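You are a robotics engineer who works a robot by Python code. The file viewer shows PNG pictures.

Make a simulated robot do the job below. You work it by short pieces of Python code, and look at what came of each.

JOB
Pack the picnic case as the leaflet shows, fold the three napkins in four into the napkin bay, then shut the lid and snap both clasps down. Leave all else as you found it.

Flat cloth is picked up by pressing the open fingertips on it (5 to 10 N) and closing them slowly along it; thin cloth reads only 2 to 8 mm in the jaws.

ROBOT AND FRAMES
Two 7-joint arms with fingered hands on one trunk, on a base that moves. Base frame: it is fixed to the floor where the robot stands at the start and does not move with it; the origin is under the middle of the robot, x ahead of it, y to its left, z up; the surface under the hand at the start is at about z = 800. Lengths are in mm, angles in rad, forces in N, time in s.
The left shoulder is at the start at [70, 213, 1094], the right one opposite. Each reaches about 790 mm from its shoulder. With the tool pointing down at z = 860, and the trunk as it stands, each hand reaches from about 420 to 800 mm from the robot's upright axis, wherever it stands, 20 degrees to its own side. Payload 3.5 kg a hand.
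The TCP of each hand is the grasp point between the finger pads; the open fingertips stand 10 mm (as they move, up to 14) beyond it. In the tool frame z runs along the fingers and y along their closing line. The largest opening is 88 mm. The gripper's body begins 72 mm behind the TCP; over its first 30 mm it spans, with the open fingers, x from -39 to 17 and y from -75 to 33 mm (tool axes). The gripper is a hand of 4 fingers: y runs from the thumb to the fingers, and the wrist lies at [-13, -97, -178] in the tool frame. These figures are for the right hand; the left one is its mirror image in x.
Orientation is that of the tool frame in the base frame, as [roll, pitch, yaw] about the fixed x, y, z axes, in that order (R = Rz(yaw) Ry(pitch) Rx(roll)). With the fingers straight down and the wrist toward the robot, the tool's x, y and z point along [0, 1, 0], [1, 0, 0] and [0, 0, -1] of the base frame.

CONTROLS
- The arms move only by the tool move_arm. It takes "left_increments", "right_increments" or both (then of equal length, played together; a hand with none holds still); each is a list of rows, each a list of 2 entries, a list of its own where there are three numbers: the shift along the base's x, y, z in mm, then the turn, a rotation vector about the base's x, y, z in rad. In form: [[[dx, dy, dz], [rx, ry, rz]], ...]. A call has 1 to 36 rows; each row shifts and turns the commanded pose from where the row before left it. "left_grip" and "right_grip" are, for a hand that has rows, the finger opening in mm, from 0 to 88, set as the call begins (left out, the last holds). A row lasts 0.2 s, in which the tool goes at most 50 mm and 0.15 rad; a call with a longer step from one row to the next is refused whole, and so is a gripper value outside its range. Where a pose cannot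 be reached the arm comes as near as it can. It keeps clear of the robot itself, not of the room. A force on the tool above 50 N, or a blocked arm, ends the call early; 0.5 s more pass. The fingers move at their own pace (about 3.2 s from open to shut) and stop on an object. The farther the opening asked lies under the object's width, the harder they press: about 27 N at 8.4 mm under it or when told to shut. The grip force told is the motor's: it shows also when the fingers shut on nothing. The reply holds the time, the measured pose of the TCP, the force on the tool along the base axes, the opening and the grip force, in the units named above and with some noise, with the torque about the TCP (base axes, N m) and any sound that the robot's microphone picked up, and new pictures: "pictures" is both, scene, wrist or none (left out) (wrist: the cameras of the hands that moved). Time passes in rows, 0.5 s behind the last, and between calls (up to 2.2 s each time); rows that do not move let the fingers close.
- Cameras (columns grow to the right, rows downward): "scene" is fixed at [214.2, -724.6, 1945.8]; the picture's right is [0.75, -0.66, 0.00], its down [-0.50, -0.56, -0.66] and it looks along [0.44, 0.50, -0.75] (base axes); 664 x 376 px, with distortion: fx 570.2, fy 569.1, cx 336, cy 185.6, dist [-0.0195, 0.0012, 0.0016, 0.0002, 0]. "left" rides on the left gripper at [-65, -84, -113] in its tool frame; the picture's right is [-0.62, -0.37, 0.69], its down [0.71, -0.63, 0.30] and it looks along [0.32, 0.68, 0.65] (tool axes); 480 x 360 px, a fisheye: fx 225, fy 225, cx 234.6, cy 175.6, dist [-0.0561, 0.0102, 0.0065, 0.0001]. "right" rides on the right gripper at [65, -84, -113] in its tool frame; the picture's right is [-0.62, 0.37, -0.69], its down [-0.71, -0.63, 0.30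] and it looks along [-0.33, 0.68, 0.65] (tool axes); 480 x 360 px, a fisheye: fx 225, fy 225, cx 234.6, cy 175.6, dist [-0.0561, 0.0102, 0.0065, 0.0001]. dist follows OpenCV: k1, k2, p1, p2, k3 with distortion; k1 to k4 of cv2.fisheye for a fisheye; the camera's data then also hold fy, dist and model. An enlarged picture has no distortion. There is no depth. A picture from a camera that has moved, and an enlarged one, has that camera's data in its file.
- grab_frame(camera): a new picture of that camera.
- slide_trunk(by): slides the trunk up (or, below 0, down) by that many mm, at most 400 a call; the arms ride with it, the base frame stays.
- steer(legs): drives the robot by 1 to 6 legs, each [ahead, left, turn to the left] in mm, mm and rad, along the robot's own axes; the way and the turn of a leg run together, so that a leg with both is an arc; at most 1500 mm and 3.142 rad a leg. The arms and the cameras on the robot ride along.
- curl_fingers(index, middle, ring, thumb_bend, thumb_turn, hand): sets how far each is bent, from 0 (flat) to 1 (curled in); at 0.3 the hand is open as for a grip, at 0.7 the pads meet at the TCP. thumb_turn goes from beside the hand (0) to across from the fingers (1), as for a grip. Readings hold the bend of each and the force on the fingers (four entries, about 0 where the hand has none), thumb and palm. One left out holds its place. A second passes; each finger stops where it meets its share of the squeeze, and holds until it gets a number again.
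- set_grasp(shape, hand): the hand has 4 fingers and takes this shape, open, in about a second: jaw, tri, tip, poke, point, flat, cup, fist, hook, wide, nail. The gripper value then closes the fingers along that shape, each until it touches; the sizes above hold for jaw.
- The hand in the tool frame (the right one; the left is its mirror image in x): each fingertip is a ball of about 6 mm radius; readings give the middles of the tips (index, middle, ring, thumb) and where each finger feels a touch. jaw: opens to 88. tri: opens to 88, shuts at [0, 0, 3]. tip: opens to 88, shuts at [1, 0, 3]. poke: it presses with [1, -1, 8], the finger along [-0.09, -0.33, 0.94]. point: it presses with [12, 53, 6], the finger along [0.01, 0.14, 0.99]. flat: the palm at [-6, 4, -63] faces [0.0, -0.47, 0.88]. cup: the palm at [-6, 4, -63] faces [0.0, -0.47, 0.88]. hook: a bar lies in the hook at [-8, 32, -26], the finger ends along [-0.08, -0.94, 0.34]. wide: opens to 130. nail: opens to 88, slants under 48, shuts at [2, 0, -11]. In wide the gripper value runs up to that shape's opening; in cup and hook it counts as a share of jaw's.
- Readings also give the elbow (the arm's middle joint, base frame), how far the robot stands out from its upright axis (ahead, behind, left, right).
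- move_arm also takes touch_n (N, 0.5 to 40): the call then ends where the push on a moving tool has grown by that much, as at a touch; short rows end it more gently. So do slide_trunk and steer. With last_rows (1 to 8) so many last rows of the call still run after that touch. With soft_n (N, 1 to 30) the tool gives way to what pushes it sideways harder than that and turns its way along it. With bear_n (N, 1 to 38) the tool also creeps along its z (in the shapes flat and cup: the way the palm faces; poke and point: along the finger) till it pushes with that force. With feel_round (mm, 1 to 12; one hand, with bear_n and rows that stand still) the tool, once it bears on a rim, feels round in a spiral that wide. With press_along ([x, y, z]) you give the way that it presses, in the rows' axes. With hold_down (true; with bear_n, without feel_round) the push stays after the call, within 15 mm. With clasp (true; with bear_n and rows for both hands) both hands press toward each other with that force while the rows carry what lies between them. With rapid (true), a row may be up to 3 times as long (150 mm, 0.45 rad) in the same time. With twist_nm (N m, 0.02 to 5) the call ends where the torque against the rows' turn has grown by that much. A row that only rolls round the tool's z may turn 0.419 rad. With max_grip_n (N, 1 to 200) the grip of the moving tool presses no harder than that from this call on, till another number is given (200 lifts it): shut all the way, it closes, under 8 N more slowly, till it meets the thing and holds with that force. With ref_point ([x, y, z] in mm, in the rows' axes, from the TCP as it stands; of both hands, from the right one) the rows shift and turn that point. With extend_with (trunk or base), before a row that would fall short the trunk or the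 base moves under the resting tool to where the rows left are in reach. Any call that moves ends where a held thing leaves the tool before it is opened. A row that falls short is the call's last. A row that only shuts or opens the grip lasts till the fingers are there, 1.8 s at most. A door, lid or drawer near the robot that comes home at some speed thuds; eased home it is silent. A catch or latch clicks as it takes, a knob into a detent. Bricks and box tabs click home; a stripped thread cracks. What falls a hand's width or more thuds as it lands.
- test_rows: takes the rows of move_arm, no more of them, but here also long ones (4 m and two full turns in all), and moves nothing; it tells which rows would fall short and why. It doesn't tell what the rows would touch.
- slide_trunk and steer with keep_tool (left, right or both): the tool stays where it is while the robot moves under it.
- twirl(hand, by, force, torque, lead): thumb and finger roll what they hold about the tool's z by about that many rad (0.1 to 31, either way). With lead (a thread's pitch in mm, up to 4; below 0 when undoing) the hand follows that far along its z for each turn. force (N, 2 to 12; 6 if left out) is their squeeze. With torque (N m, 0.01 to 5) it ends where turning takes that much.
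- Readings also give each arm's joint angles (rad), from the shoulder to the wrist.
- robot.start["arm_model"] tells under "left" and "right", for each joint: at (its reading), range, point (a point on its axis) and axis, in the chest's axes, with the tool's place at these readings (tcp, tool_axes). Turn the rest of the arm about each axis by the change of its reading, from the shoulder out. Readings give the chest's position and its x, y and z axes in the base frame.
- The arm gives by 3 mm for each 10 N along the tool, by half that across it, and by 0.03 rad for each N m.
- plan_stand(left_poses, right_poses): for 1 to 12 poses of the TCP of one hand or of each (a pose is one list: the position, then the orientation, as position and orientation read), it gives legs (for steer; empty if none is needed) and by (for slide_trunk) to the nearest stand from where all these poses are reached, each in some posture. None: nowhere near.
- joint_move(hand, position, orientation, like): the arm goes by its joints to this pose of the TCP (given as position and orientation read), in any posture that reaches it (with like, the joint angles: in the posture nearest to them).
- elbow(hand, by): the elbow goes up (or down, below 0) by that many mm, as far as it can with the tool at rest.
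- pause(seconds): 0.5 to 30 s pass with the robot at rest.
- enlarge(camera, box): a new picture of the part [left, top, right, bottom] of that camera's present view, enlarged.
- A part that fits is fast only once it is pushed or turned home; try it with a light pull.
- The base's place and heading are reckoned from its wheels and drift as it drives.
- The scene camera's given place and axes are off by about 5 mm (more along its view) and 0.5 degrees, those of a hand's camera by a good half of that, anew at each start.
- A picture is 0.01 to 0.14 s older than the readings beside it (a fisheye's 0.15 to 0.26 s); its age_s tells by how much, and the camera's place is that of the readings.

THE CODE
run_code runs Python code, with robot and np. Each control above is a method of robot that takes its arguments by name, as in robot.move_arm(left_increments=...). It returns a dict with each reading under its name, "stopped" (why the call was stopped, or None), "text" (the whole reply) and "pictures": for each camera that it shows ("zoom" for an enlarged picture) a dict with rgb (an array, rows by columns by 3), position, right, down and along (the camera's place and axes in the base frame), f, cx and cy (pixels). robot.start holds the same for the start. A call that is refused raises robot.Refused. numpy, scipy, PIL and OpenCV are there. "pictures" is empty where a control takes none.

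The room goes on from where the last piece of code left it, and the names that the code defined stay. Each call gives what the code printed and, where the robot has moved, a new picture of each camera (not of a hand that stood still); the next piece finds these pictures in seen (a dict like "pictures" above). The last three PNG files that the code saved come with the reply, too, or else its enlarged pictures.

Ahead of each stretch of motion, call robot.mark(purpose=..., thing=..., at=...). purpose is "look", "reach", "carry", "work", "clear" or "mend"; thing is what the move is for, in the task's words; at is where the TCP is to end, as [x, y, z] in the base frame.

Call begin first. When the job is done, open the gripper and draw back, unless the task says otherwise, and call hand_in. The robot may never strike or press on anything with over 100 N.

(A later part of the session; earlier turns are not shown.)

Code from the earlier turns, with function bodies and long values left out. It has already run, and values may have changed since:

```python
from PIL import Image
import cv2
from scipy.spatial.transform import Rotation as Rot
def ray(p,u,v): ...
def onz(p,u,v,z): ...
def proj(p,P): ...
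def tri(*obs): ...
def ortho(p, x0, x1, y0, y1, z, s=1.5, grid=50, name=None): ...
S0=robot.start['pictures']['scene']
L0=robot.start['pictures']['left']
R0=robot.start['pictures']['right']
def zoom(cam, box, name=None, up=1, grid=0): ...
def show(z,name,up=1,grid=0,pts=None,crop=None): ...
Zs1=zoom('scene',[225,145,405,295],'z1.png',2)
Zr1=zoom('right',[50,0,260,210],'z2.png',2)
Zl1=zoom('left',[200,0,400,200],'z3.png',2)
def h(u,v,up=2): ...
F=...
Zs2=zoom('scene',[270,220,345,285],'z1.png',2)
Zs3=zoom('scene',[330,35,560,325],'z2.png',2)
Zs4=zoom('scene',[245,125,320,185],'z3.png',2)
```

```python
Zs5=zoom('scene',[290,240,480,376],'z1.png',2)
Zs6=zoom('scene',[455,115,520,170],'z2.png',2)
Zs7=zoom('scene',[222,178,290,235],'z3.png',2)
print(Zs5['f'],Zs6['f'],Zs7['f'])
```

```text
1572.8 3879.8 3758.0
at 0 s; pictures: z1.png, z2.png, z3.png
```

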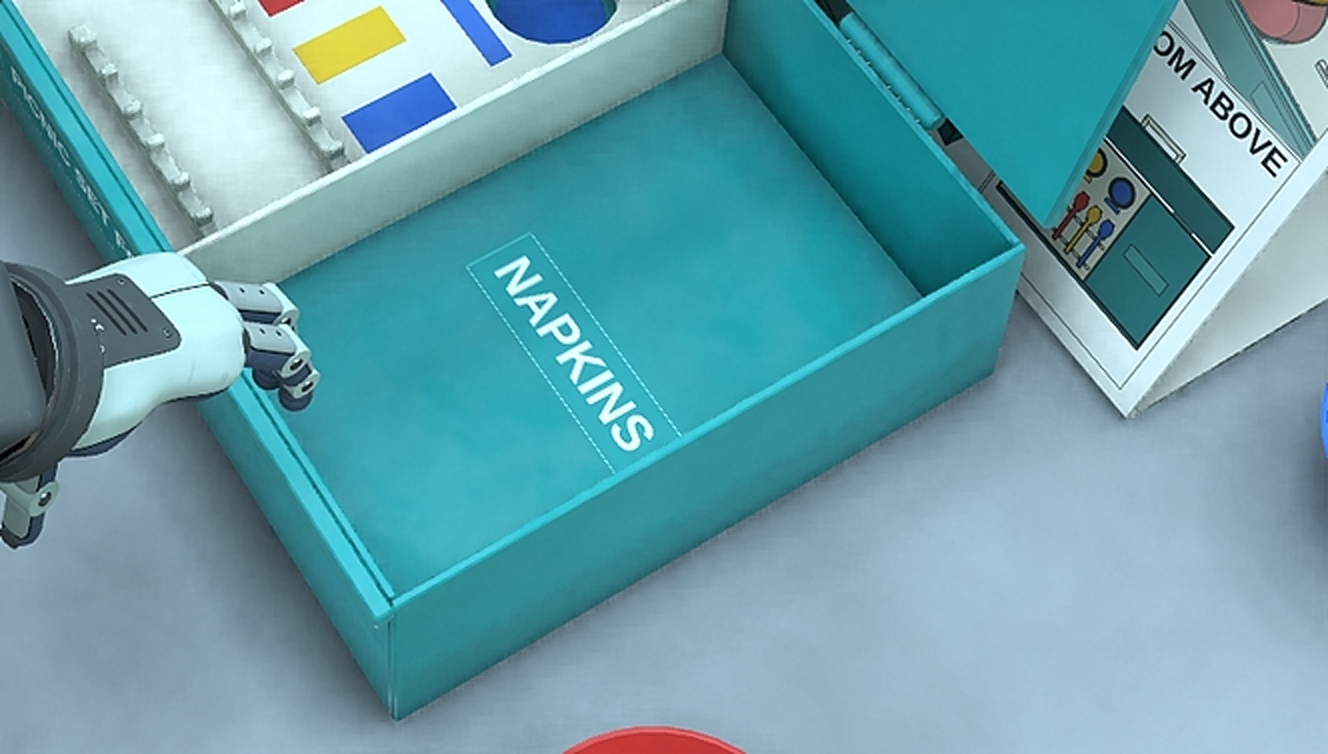

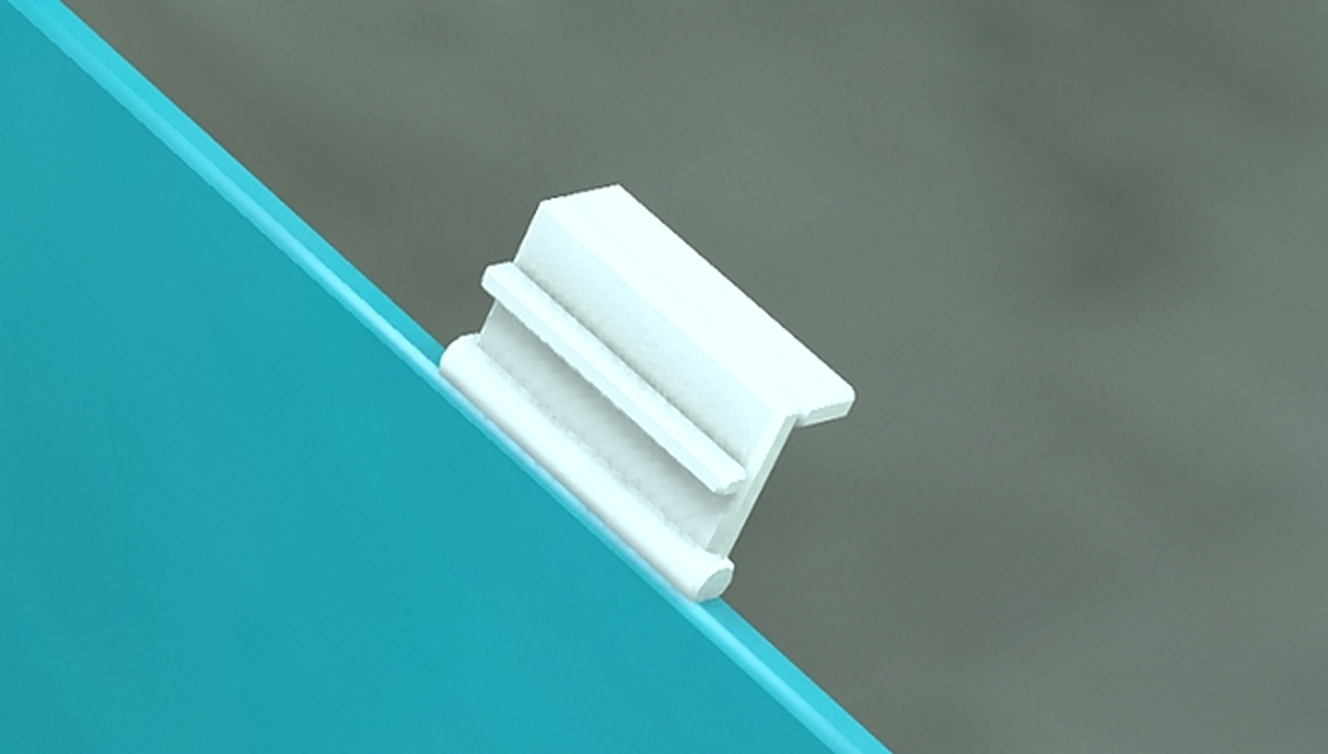

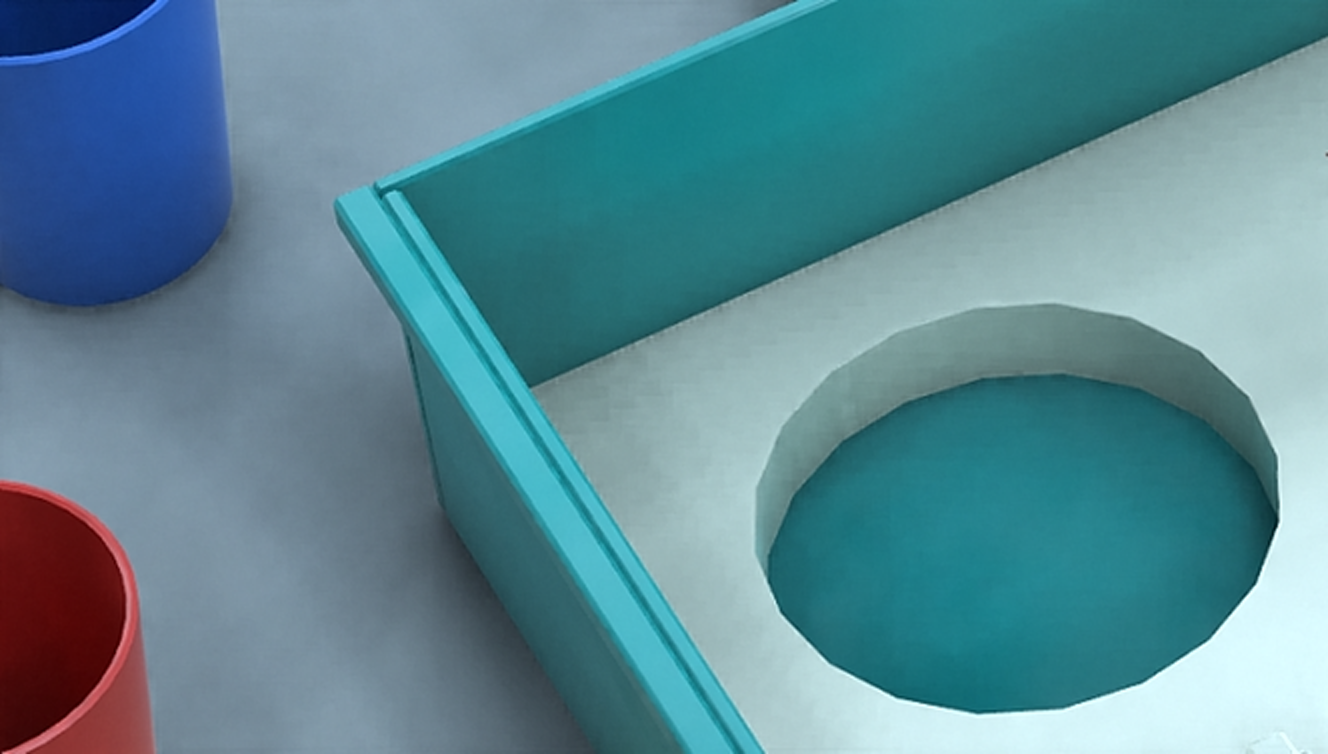

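```python
from scipy.optimize import least_squares
def adj(p,dt,dr):
    q=dict(p); Rm=Rot.from_rotvec(dr).as_matrix()
    q['position']=np.array(p['position'])+dt
    for k in('right','down','along'): q[k]=Rm@np.array(p[k])
    return q
def Rz(a): return Rot.from_euler('z',a).as_matrix()
t=3.
def pts(m):
    D,W,H,hi,bd,hd,aS,bS,pS,zt=m
    return dict(botFL=(0,0,0),botFR=(0,-W,0),botBR=(D,-W,0),topFL=(0,0,H),topFR=(0,-W,H),topBR=(D,-W,H),topBLo=(D,0,H),topBL=(D-t,-t,H),insBL=(D-t,-t,hi),
      divB=(D-t,bd,hd),divBb=(D-t,bd-1.5,t),redS=(aS,bS,hi),yelS=(aS,bS-pS,hi),bluS=(aS,bS-2*pS,hi),lipL=(-8,0,H-1))
obs=[('S',Zs7,'botFL',(441,508)),('S',Zs7,'topFL',(373,183)),('S',Zs5,'botFR',(396,720)),('S',Zs5,'botBR',(993,374)),('S',Zs5,'topFR',(393,607)),('S',Zs5,'topBR',(1024,245)),
('S',Zs4,'topBLo',(1305,305)),('S',Zs4,'insBL',(1301,551)),('S',Zs5,'divBb',(723,53)),('S',Zs2,'redS',(867,107)),('S',Zs2,'yelS',(969,243)),('S',Zs2,'bluS',(1074,383)),('S',Zs1,'divB',(1073,453))]
for k,(a,b,c) in F.items():
    if k=='lipL': continue
    obs+= [('R',Zr1,k,b),('L',Zl1,k,c)]
obs+=[('L',Zl1,'topFL',(183,779))]
def unpack(x): return x[:3],x[3:13],{'S':x[13:19],'R':x[19:25],'L':x[25:31]}
def res(x):
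    (x0,y0,yaw),m,c=unpack(x); P=pts(m); out=[]
    for cam,z,k,uv in obs:
        q=adj(z,c[cam][:3],c[cam][3:]); X=Rz(yaw)@np.array(P[k])+[x0,y0,m[-1]]
        o,d=ray(q,*h(*uv)); v=X-o; e=v-d*(v@d); out+=list(e/0.7)
    out+=list(c['S'][:3]/5)+list(c['S'][3:]/0.008)
    for k in 'RL': out+=list(c[k][:3]/4)+list(c[k][3:]/0.01)
    out.append((m[-1]-800)/10)
    return np.array(out)
x0=np.r_[632,145,-0.14,290,490,95,28,-333,55,140,-190,42,800,np.zeros(18)]
s=least_squares(res,x0,x_scale='jac'); pose,m,c=unpack(s.x)
np.set_printoptions(precision=3)
print(pose,np.degrees(pose[2]),dict(zip('D,W,H,hi,bd,hd,aS,bS,pS,zt'.split(','),m.round(1))))
for k in c: print(k,c[k][:3],np.degrees(c[k][3:]))
r=res(s.x)
for i,o in enumerate(obs): print(o[0],o[2],round(np.linalg.norm(r[3*i:3*i+3])*.7,1),end='; ')
np.set_printoptions(precision=1)
```

```text
[623.782 144.749  -0.177] -10.13766123506495 {'D': np.float64(281.1), 'W': np.float64(481.2), 'H': np.float64(90.9), 'hi': np.float64(29.6), 'bd': np.float64(-290.5), 'hd': np.float64(54.1), 'aS': np.float64(151.1), 'bS': np.float64(-176.4), 'pS': np.float64(40.8), 'zt': np.float64(814.3)}
S [ -4.261   0.973 -15.235] [ 1.232 -0.277  0.446]
R [-2.633 -5.6    0.812] [1.01  0.185 0.974]
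L [5.36  4.977 6.656] [-0.235 -0.99  -0.47 ]
S botFL 2.0; S topFL 0.6; S botFR 0.7; S botBR 1.1; S topFR 1.0; S topBR 1.4; S topBLo 1.7; S insBL 3.7; S divBb 3.6; S redS 3.5; S yelS 3.1; S bluS 2.9; S divB 1.3; R insBL 2.3; L insBL 0.7; R topBL 2.0; L topBL 1.6; R divB 0.7; L divB 5.4; R botFL 0.9; L botFL 6.9; R redS 1.6; L redS 3.3; R yelS 0.2; L yelS 2.6; R bluS 1.2; L bluS 3.8; L topFL 4.1;
at 0 s; pictures: none, as the robot has not moved
```

```python
obs_all=obs
obs=[o for o in obs_all if o[0]=='S']
def res2(x):
    r=res(x); return np.r_[r,(x[12]-800)/0.1,(x[6]-28)/3]
s=least_squares(res2,x0,x_scale='jac'); pose,m,c=unpack(s.x)
np.set_printoptions(precision=3)
print(pose,np.degrees(pose[2]),dict(zip('D,W,H,hi,bd,hd,aS,bS,pS,zt'.split(','),[float(v) for v in m.round(1)])))
print(c['S'][:3],np.degrees(c['S'][3:]))
r=res(s.x)
for i,o in enumerate(obs): print(o[0],o[2],round(np.linalg.norm(r[3*i:3*i+3])*.7,1),end='; ')
np.set_printoptions(precision=1)
def rewarp(src,dst):
    H_,W_=dst['rgb'].shape[:2]; u,v=np.meshgrid(np.arange(W_),np.arange(H_))
    d=((u.ravel()-dst['cx'])/dst['f'])[:,None]*dst['right']+((v.ravel()-dst['cy'])/dst['f'])[:,None]*dst['down']+dst['along']
    uv=proj(src,dst['position']+1000*d)
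    return cv2.remap(src['rgb'],uv[:,0].reshape(H_,W_).astype('f4'),uv[:,1].reshape(H_,W_).astype('f4'),cv2.INTER_CUBIC)
a=rewarp(R0,Zr1); b=rewarp(L0,Zl1)
Image.fromarray(cv2.resize(np.hstack([a//2+Zr1['rgb']//2,b//2+Zl1['rgb']//2]),None,fx=1.6,fy=1.6)).save('z1.png')
```

```text
[633.234 138.774  -0.181] -10.343559311502316 {'D': 285.7, 'W': 485.0, 'H': 96.4, 'hi': 26.1, 'bd': -295.9, 'hd': 59.0, 'aS': 158.4, 'bS': -169.2, 'pS': 42.0, 'zt': 800.0}
[ 0.     0.    -0.062] [0.577 0.031 0.   ]
S botFL 0.2; S topFL 0.1; S botFR 0.5; S botBR 0.7; S topFR 0.5; S topBR 0.6; S topBLo 0.3; S insBL 0.3; S divBb 0.6; S redS 0.1; S yelS 0.1; S bluS 0.1; S divB 0.7;
at 0 s; pictures: z1.png
```

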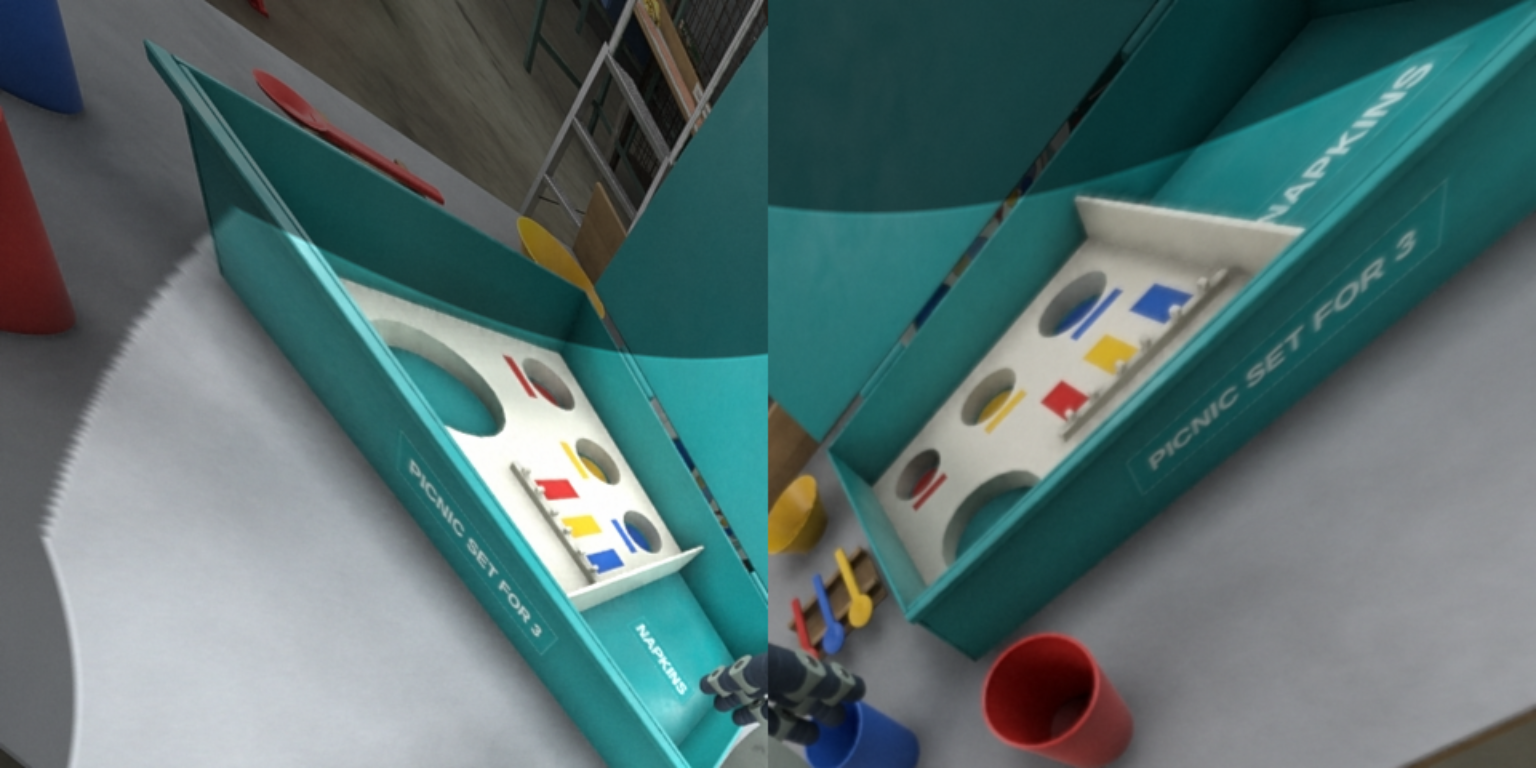

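```python
CP=pose.copy(); CM=m.copy(); cS=c['S'].copy()
Rc=Rz(CP[2]); Oc=np.array([CP[0],CP[1],800.])
def C2W(p): return np.asarray(p,float)@Rc.T+Oc
def W2C(p): return (np.asarray(p,float)-Oc)@Rc
def SC(z): return adj(z,cS[:3],cS[3:])
def onc(z,u,v,ax,val,up=2):
    o,d=ray(z,*h(u,v,up)); o=W2C(o); d=d@Rc; return o+d*(val-o[ax])/d[ax]
P=pts(CM)
np.set_printoptions(precision=2)
for cam,Z in(('R',Zr1),('L',Zl1)):
    ob=[o for o in obs_all if o[0]==cam]
    for free in (0,1):
        def rr(x):
            q=adj(Z,x[:3],x[3:6]); q['f']=Z['f']*(1+x[6]*free)
            return np.r_[np.concatenate([proj(q,C2W(P[k]))[0]-h(*uv) for _,_,k,uv in ob]),x[6]*0.01]
        s=least_squares(rr,np.zeros(7),x_scale='jac')
        print(cam,s.x[:3],np.degrees(s.x[3:6]),s.x[6],[(o[2],round(float(np.hypot(*s.fun[2*i:2*i+2])),1)) for i,o in enumerate(ob)])
np.set_printoptions(precision=1)
```

```text
R [-8.18  6.49 -6.62] [-0.72 -0.55 -1.04] 0.0 [('insBL', 1.2), ('topBL', 0.8), ('divB', 1.0), ('botFL', 0.3), ('redS', 0.7), ('yelS', 0.5), ('bluS', 0.5)]
R [-3.21  4.22 -4.95] [-0.9   0.23 -1.41] -0.03030145869381449 [('insBL', 1.0), ('topBL', 0.9), ('divB', 0.6), ('botFL', 0.2), ('redS', 0.7), ('yelS', 0.4), ('bluS', 0.6)]
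L [ 21.99  19.06 -28.64] [-1.43 -3.1  -2.67] 0.0 [('insBL', 4.7), ('topBL', 2.4), ('divB', 11.1), ('botFL', 11.0), ('redS', 6.9), ('yelS', 5.4), ('bluS', 5.5), ('topFL', 9.4)]
L [ 33.57  21.81 -34.39] [-1.48 -2.54 -2.33] -0.042430436157630716 [('insBL', 5.1), ('topBL', 2.1), ('divB', 11.3), ('botFL', 10.3), ('redS', 7.3), ('yelS', 5.5), ('bluS', 5.0), ('topFL', 9.4)]
at 0 s; pictures: none, as the robot has not moved
```

```python
fix={'redS':(341,503),'yelS':(395,448),'bluS':(453,386)}
obs=[(a,b,k,(fix[k] if a=='L' and k in fix else uv)) for a,b,k,uv in obs_all]
s=least_squares(res,x0,x_scale='jac'); pose,m,c=unpack(s.x)
np.set_printoptions(precision=3)
print(pose,np.degrees(pose[2]),dict(zip('D,W,H,hi,bd,hd,aS,bS,pS,zt'.split(','),[float(v) for v in m.round(1)])))
for k in c: print(k,c[k][:3],np.degrees(c[k][3:]))
r=res(s.x)
for i,o in enumerate(obs): print(o[0],o[2],round(np.linalg.norm(r[3*i:3*i+3])*.7,1),end='; ')
np.set_printoptions(precision=1)
CP=pose.copy(); CM=m.copy(); cS=c['S'].copy(); cR=c['R'].copy(); cL=c['L'].copy()
Rc=Rz(CP[2]); Oc=np.array([CP[0],CP[1],CM[-1]])
D,W,H,hi=CM[:4]
z=SC(Zs3)
print()
for n,uv,ax,val in [('lidTL',(527,30),1,0),('lidBL',(456,290),1,0),('lidTR',(905,372),1,-W),('lidBR',(763,636),1,-W),('leafBR',(795,727),2,0),('standBR',(956,630),2,0)]:
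    print(n,onc(z,*uv,ax,val),C2W(onc(z,*uv,ax,val)))
bl=onc(z,795,727,2,0); bs=onc(z,956,630,2,0)
print('leafTR',onc(z,1004,467,1,bl[1]),onc(z,1004,467,1,bs[1]), onc(z,906,378,2,onc(z,1004,467,1,bl[1])[2]), onc(z,748,670,2,0))
```

```text
[635.481 148.654  -0.178] -10.221058698922487 {'D': 288.3, 'W': 490.3, 'H': 93.7, 'hi': 26.6, 'bd': -298.9, 'hd': 57.6, 'aS': 159.4, 'bS': -172.9, 'pS': 42.7, 'zt': 789.8}
S [-2.125 -3.194 -5.602] [ 0.758 -0.134  0.171]
R [-1.469  4.233 -9.26 ] [-0.244  0.449 -0.221]
L [ 2.829 -2.189 14.47 ] [0.238 0.886 0.326]
S botFL 1.2; S topFL 0.9; S botFR 0.5; S botBR 0.9; S topFR 0.1; S topBR 1.4; S topBLo 1.5; S insBL 1.3; S divBb 1.3; S redS 0.4; S yelS 0.5; S bluS 0.8; S divB 0.5; R insBL 0.8; L insBL 0.9; R topBL 0.2; L topBL 1.3; R divB 1.1; L divB 0.4; R botFL 1.0; L botFL 2.8; R redS 1.3; L redS 0.2; R yelS 0.9; L yelS 0.6; R bluS 0.5; L bluS 0.3; L topFL 2.8; 
lidTL [376.9   0.  386.7] [1006.4   81.8 1176.5]
lidBL [300.4   0.  101.2] [931.1  95.3 891. ]
lidTR [ 378.1 -490.3  382.9] [ 920.6 -401.  1172.7]
lidBR [ 302.9 -490.3  102. ] [ 846.5 -387.6  891.8]
leafBR [ 322.1 -534.3    0. ] [ 857.7 -434.3  789.8]
standBR [ 512.8 -533.8    0. ] [1045.4 -467.6  789.8]
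leafTR [ 476.2 -534.3  259.7] [ 477.2 -533.8  258.5] [ 476.7 -424.   259.7] [ 323.4 -467.9    0. ]
at 0 s; pictures: none, as the robot has not moved
```

```python
def planeview(p,O,eu,ev,wu,wv,s):
    u,v=np.meshgrid(np.arange(0,wu,1/s),np.arange(0,wv,1/s))
    Pw=O+u.ravel()[:,None]*eu+v.ravel()[:,None]*ev
    uv=proj(p,Pw)
    return cv2.remap(p['rgb'],uv[:,0].reshape(u.shape).astype('f4'),uv[:,1].reshape(u.shape).astype('f4'),cv2.INTER_CUBIC)
Za=zoom('scene',[478,200,538,262]); Zb=zoom('scene',[450,250,510,312])
TR=C2W([477,-534,259]); BR=C2W([322,-534,0]); eu=-Rc[:,1]; ev=(BR-TR)/np.linalg.norm(BR-TR)
a=planeview(SC(Za),TR-eu*160,eu,ev,170,170,5); b=planeview(SC(Zb),TR-eu*160+ev*140,eu,ev,170,170,5)
Image.fromarray(np.hstack([a,b])).save('z1.png')
Zr2=zoom('right',[190,0,310,140],'z2.png',2)
Zr3=zoom('right',[200,230,360,360],'z3.png',2)
```

```text
at 0 s; pictures: z1.png, z2.png, z3.png
```

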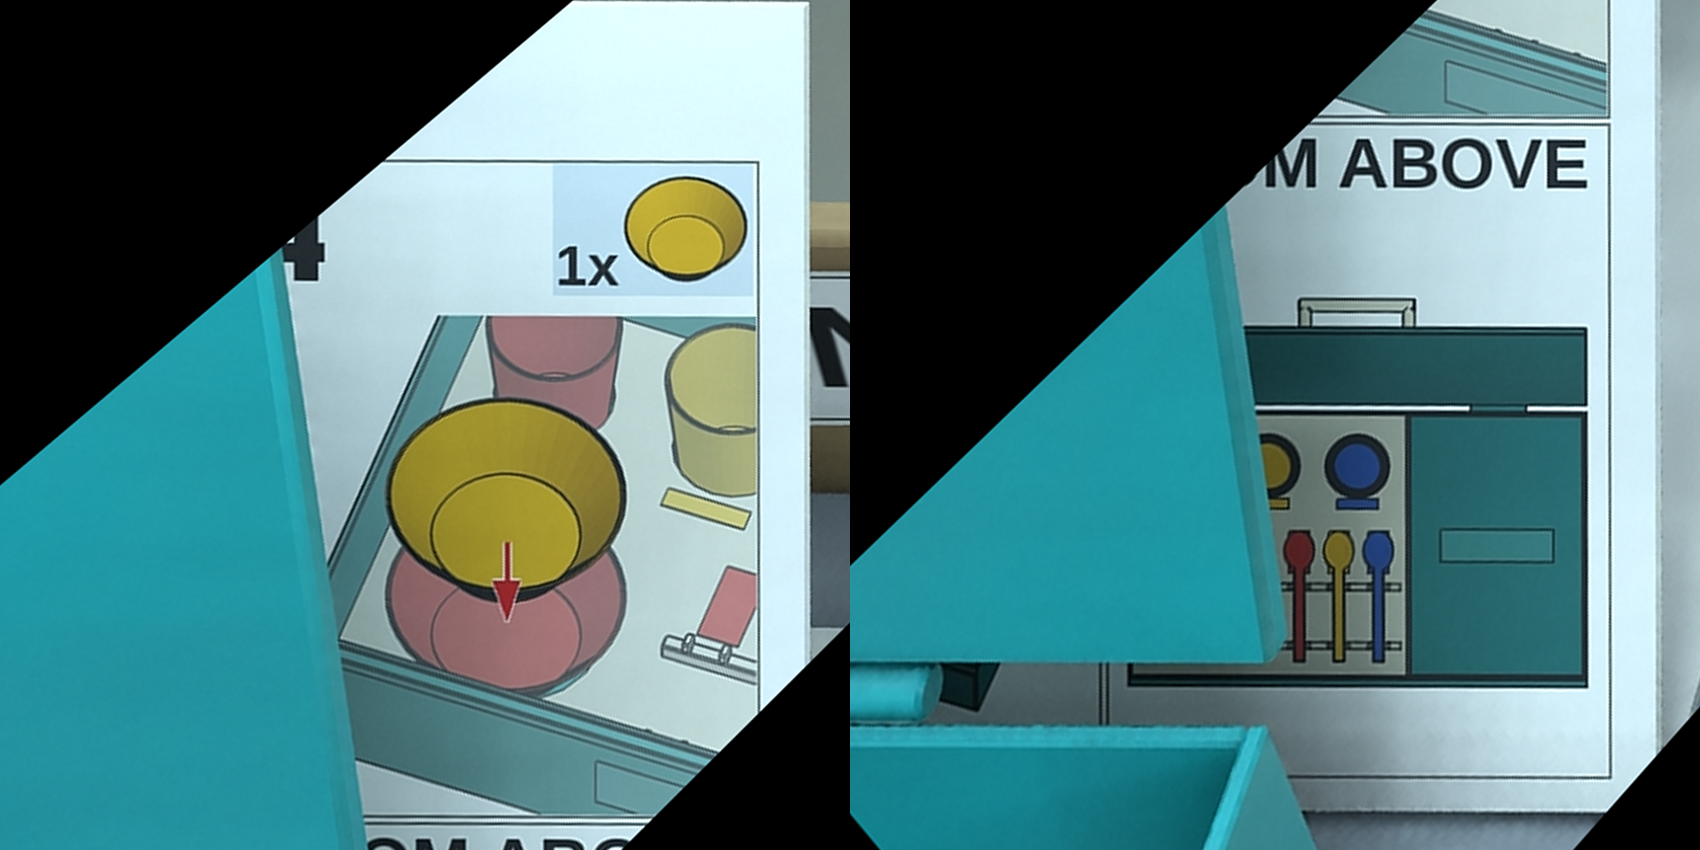

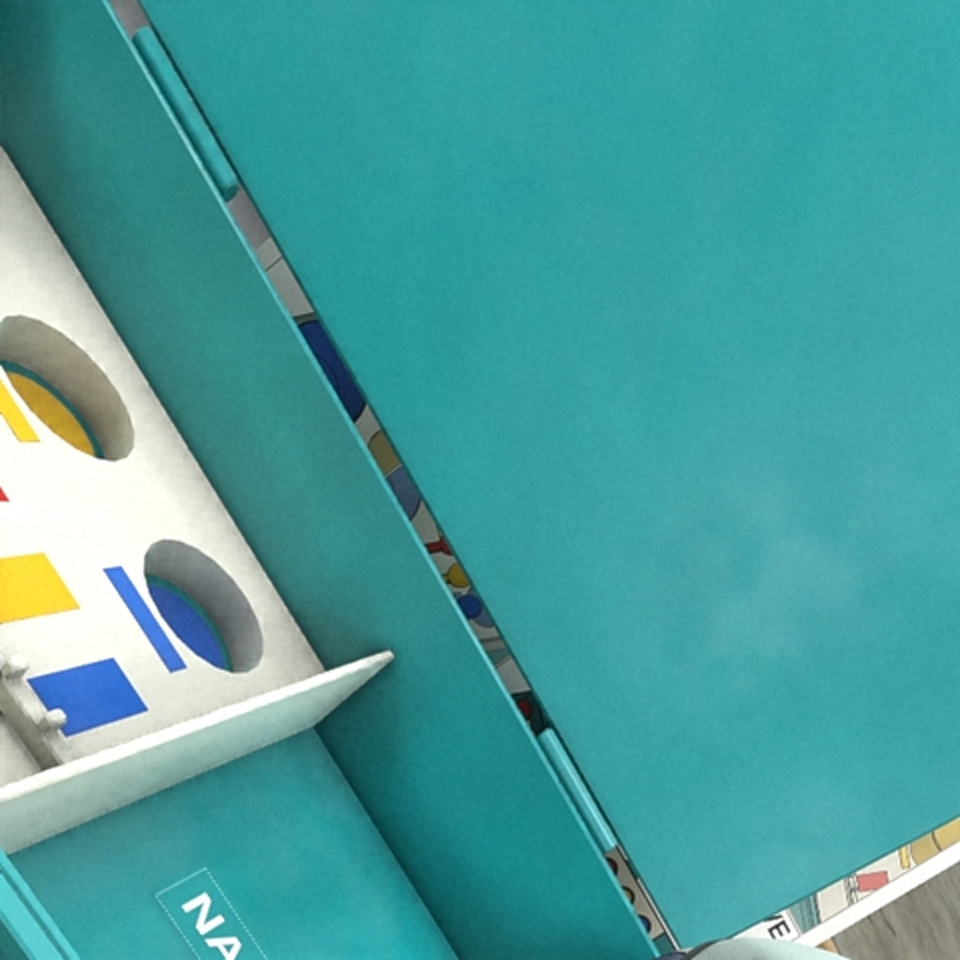

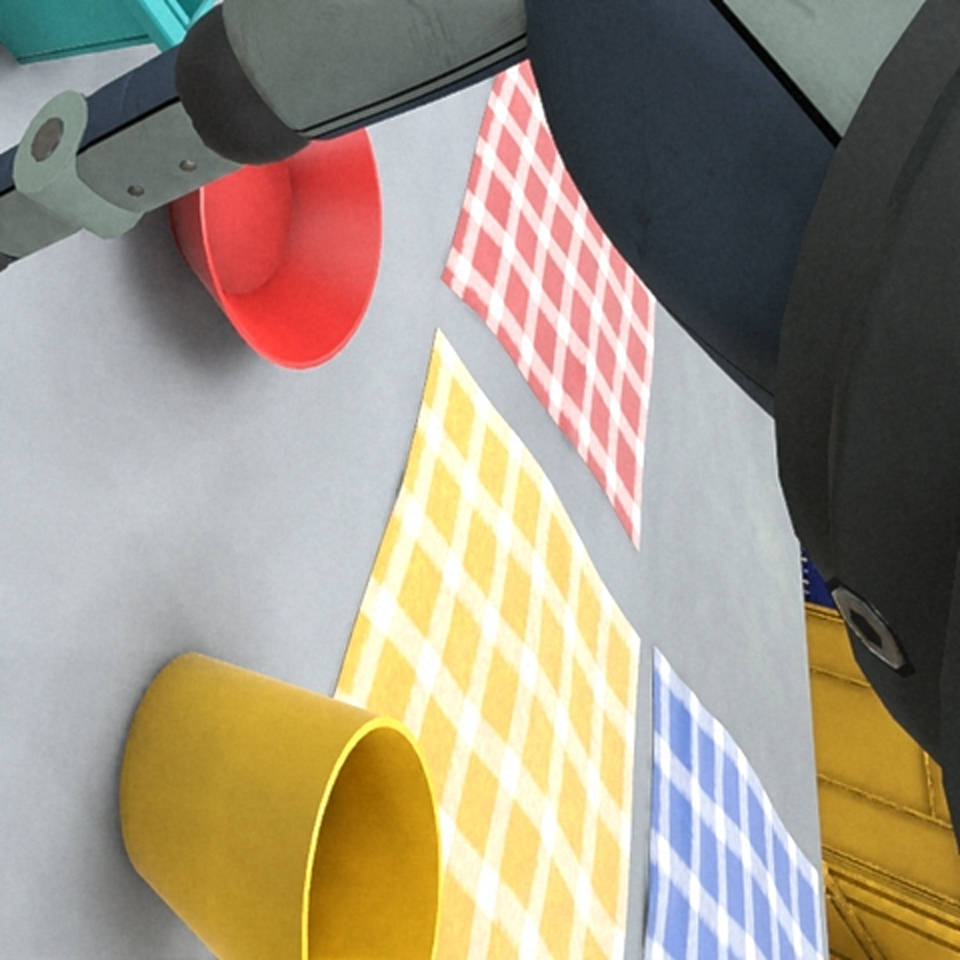

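```python
Zl2=zoom('left',[235,40,335,160],'z1.png',2)
Zl3=zoom('left',[170,70,290,220],'z2.png',2)
Zl4=zoom('left',[290,10,420,110],'z3.png',2)
```

```text
at 0 s; pictures: z1.png, z2.png, z3.png
```

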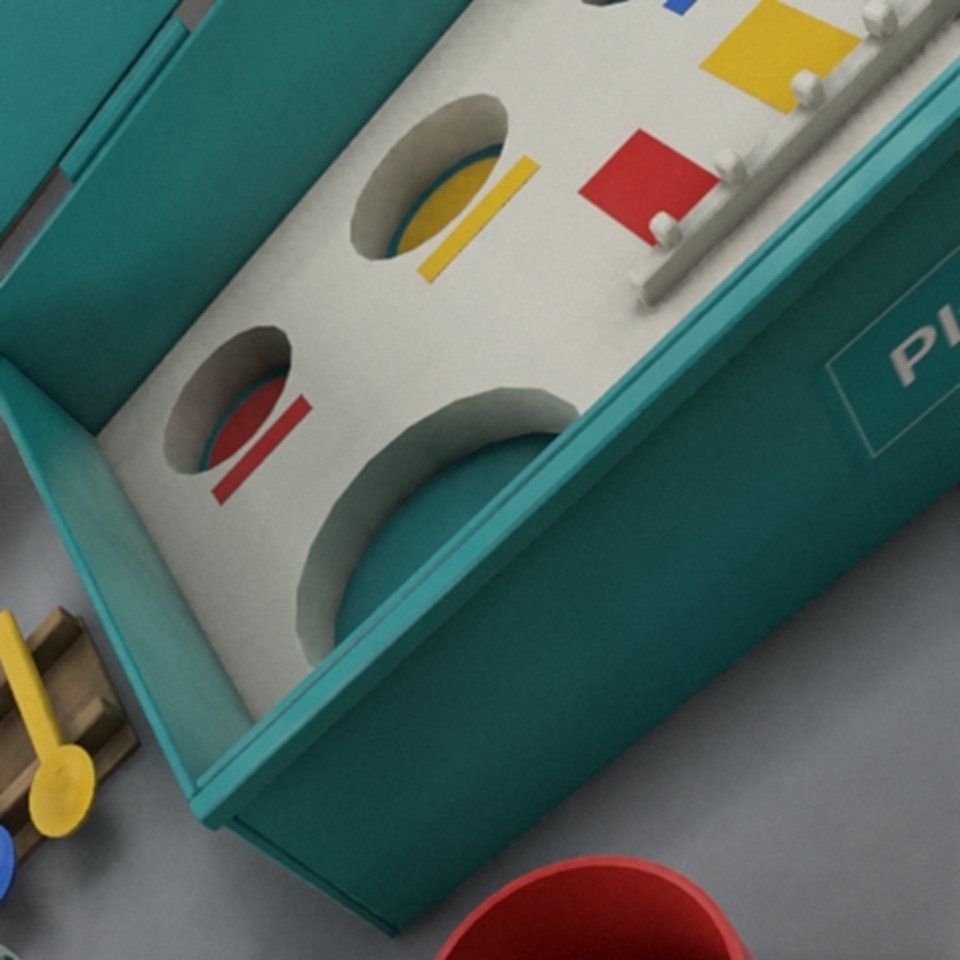

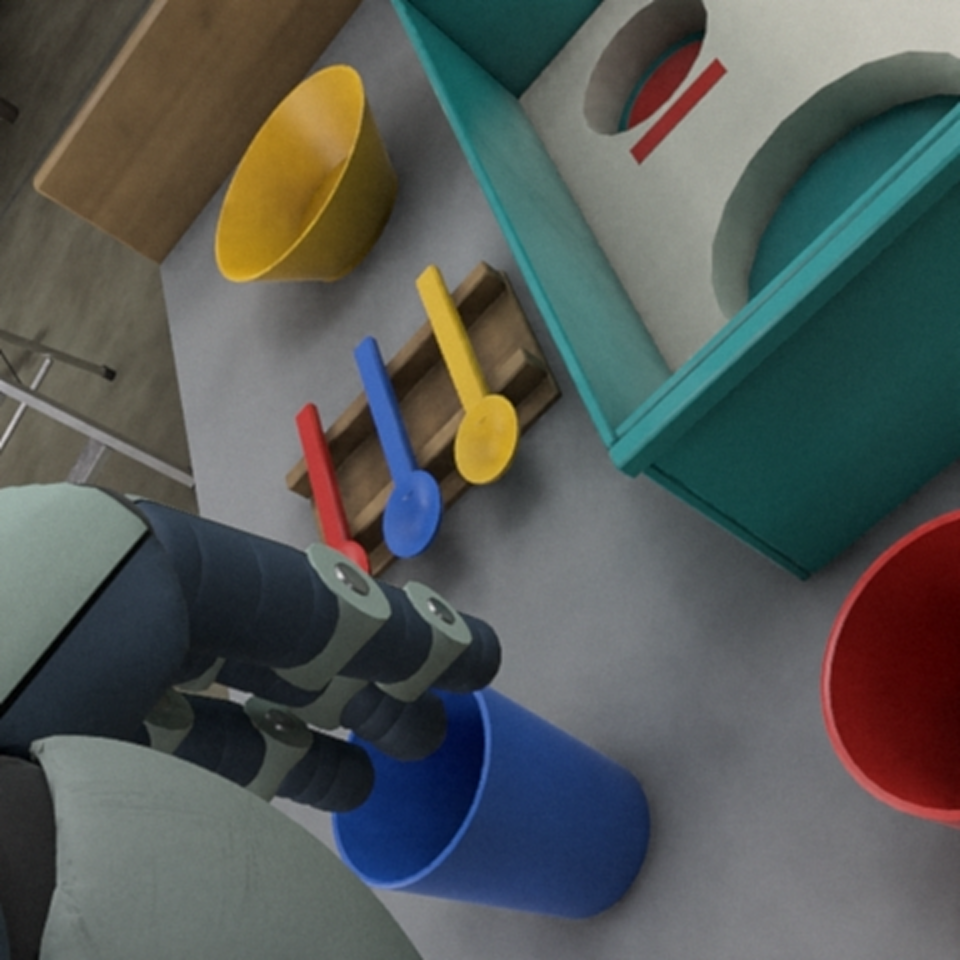

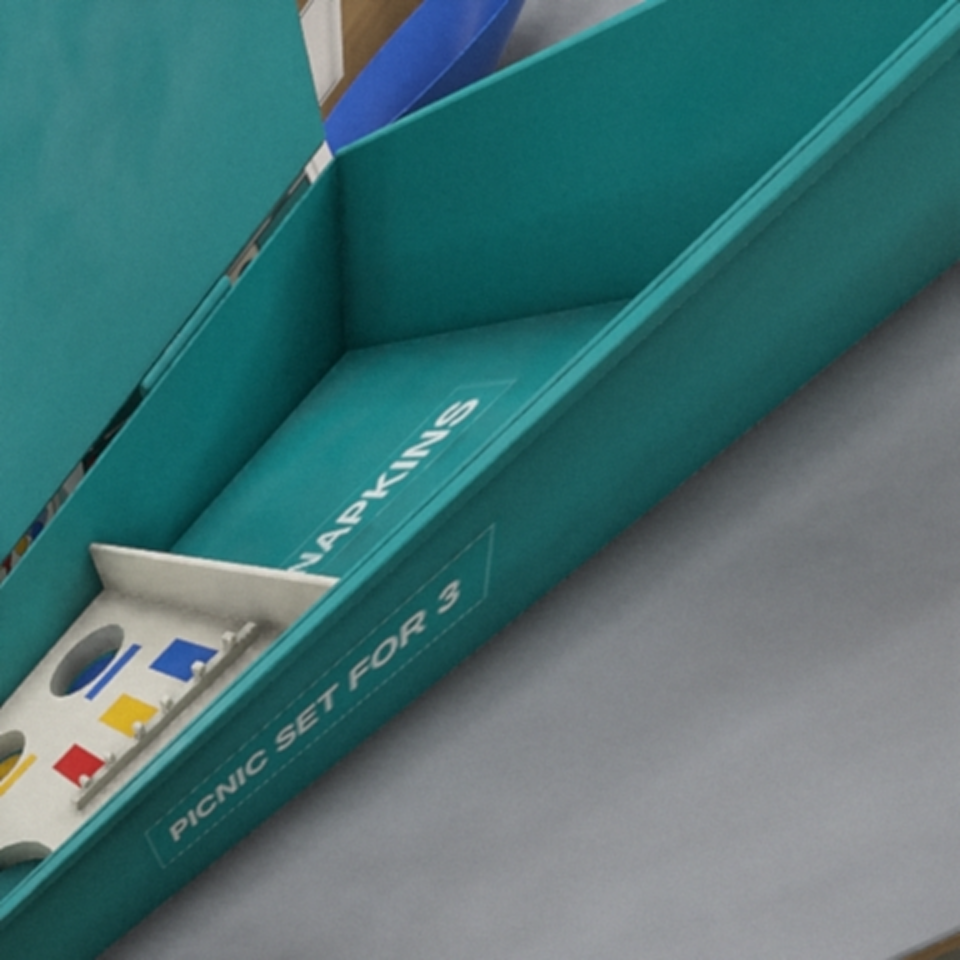

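```python
_pts=pts
def pts(m):
    P=_pts(m); D,W,H,hi=m[:4]
    P['topBRi']=(D-t,-W+t,H); P['floBR']=(D-t,-W+t,t); return P
obs=[o for o in obs if o[0]!='L']
obs+=[('L',Zl2,'insBL',(96,437)),('L',Zl2,'botFL',(395,936)),('L',Zl2,'topFL',(191,801)),('L',Zl2,'redS',(579,191)),('L',Zl2,'yelS',(699,66)),('L',Zl4,'bluS',(149,666)),('L',Zl4,'divB',(90,544)),('L',Zl4,'topBRi',(337,158)),('L',Zl4,'floBR',(347,351)),('L',Zl1,'topBL',(78,565)),
('R',Zr2,'divB',(390,652)),('R',Zr2,'divBb',(314,728)),('R',Zr1,'topFL',(216,68)),('S',Zs5,'topBRi',(1017,243))]
s=least_squares(res,x0,x_scale='jac'); pose,m,c=unpack(s.x)
np.set_printoptions(precision=3)
print(pose,np.degrees(pose[2]),dict(zip('D,W,H,hi,bd,hd,aS,bS,pS,zt'.split(','),[float(v) for v in m.round(1)])))
for k in c: print(k,c[k][:3],np.degrees(c[k][3:]))
r=res(s.x)
for i,o in enumerate(obs): print(o[0],o[2],round(np.linalg.norm(r[3*i:3*i+3])*.7,1),end='; ')
np.set_printoptions(precision=1)
def Rof(o): return Rot.from_euler('xyz',o).as_matrix()
def tips(st,hand): return np.array(st[hand+'_fingertips'])@Rof(st[hand+'_orientation']).T+np.array(st[hand+'_position'])
def showtips(z,st,hand,name,up=2):
    T=tips(st,hand); Ps=[]
    for c_ in T:
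        v=c_-z['position']; v/=np.linalg.norm(v); e1=np.cross(v,[0,0,1.]); e1/=np.linalg.norm(e1); e2=np.cross(v,e1)
        Ps+=[c_]+[c_+6*(np.cos(a)*e1+np.sin(a)*e2) for a in np.linspace(0,6.28,24)]
    show(z,name,up,pts=Ps)
Zl5=zoom('left',[170,150,300,300]); showtips(Zl5,robot.start,'left','z1.png')
Zr5=zoom('right',[170,150,300,300]); showtips(Zr5,robot.start,'right','z2.png')
Zs8=zoom('scene',[120,150,200,215]); showtips(adj(Zs8,c['S'][:3],c['S'][3:]),robot.start,'left','z3.png')
```

```text
[636.634 143.225  -0.178] -10.217793618694895 {'D': 286.6, 'W': 487.1, 'H': 95.0, 'hi': 27.0, 'bd': -297.4, 'hd': 59.5, 'aS': 158.5, 'bS': -171.3, 'pS': 42.3, 'zt': 798.3}
S [ 0.543 -1.983 -2.99 ] [ 0.72  -0.162  0.128]
R [-0.353  2.414 -5.134] [-0.312  0.008 -0.295]
L [ 0.006 -1.145  7.319] [-0.445 -0.661 -0.079]
S botFL 0.5; S topFL 0.4; S botFR 0.2; S botBR 0.7; S topFR 0.6; S topBR 0.9; S topBLo 0.9; S insBL 0.9; S divBb 0.5; S redS 0.3; S yelS 0.3; S bluS 0.5; S divB 1.1; R insBL 0.7; R topBL 0.6; R divB 2.4; R botFL 0.5; R redS 1.2; R yelS 1.0; R bluS 0.7; L insBL 0.6; L botFL 0.5; L topFL 0.2; L redS 0.3; L yelS 0.7; L bluS 0.3; L divB 1.6; L topBRi 0.7; L floBR 0.3; L topBL 1.3; R divB 0.5; R divBb 1.9; R topFL 0.6; S topBRi 1.2;
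at 0 s; pictures: z1.png, z2.png, z3.png
```

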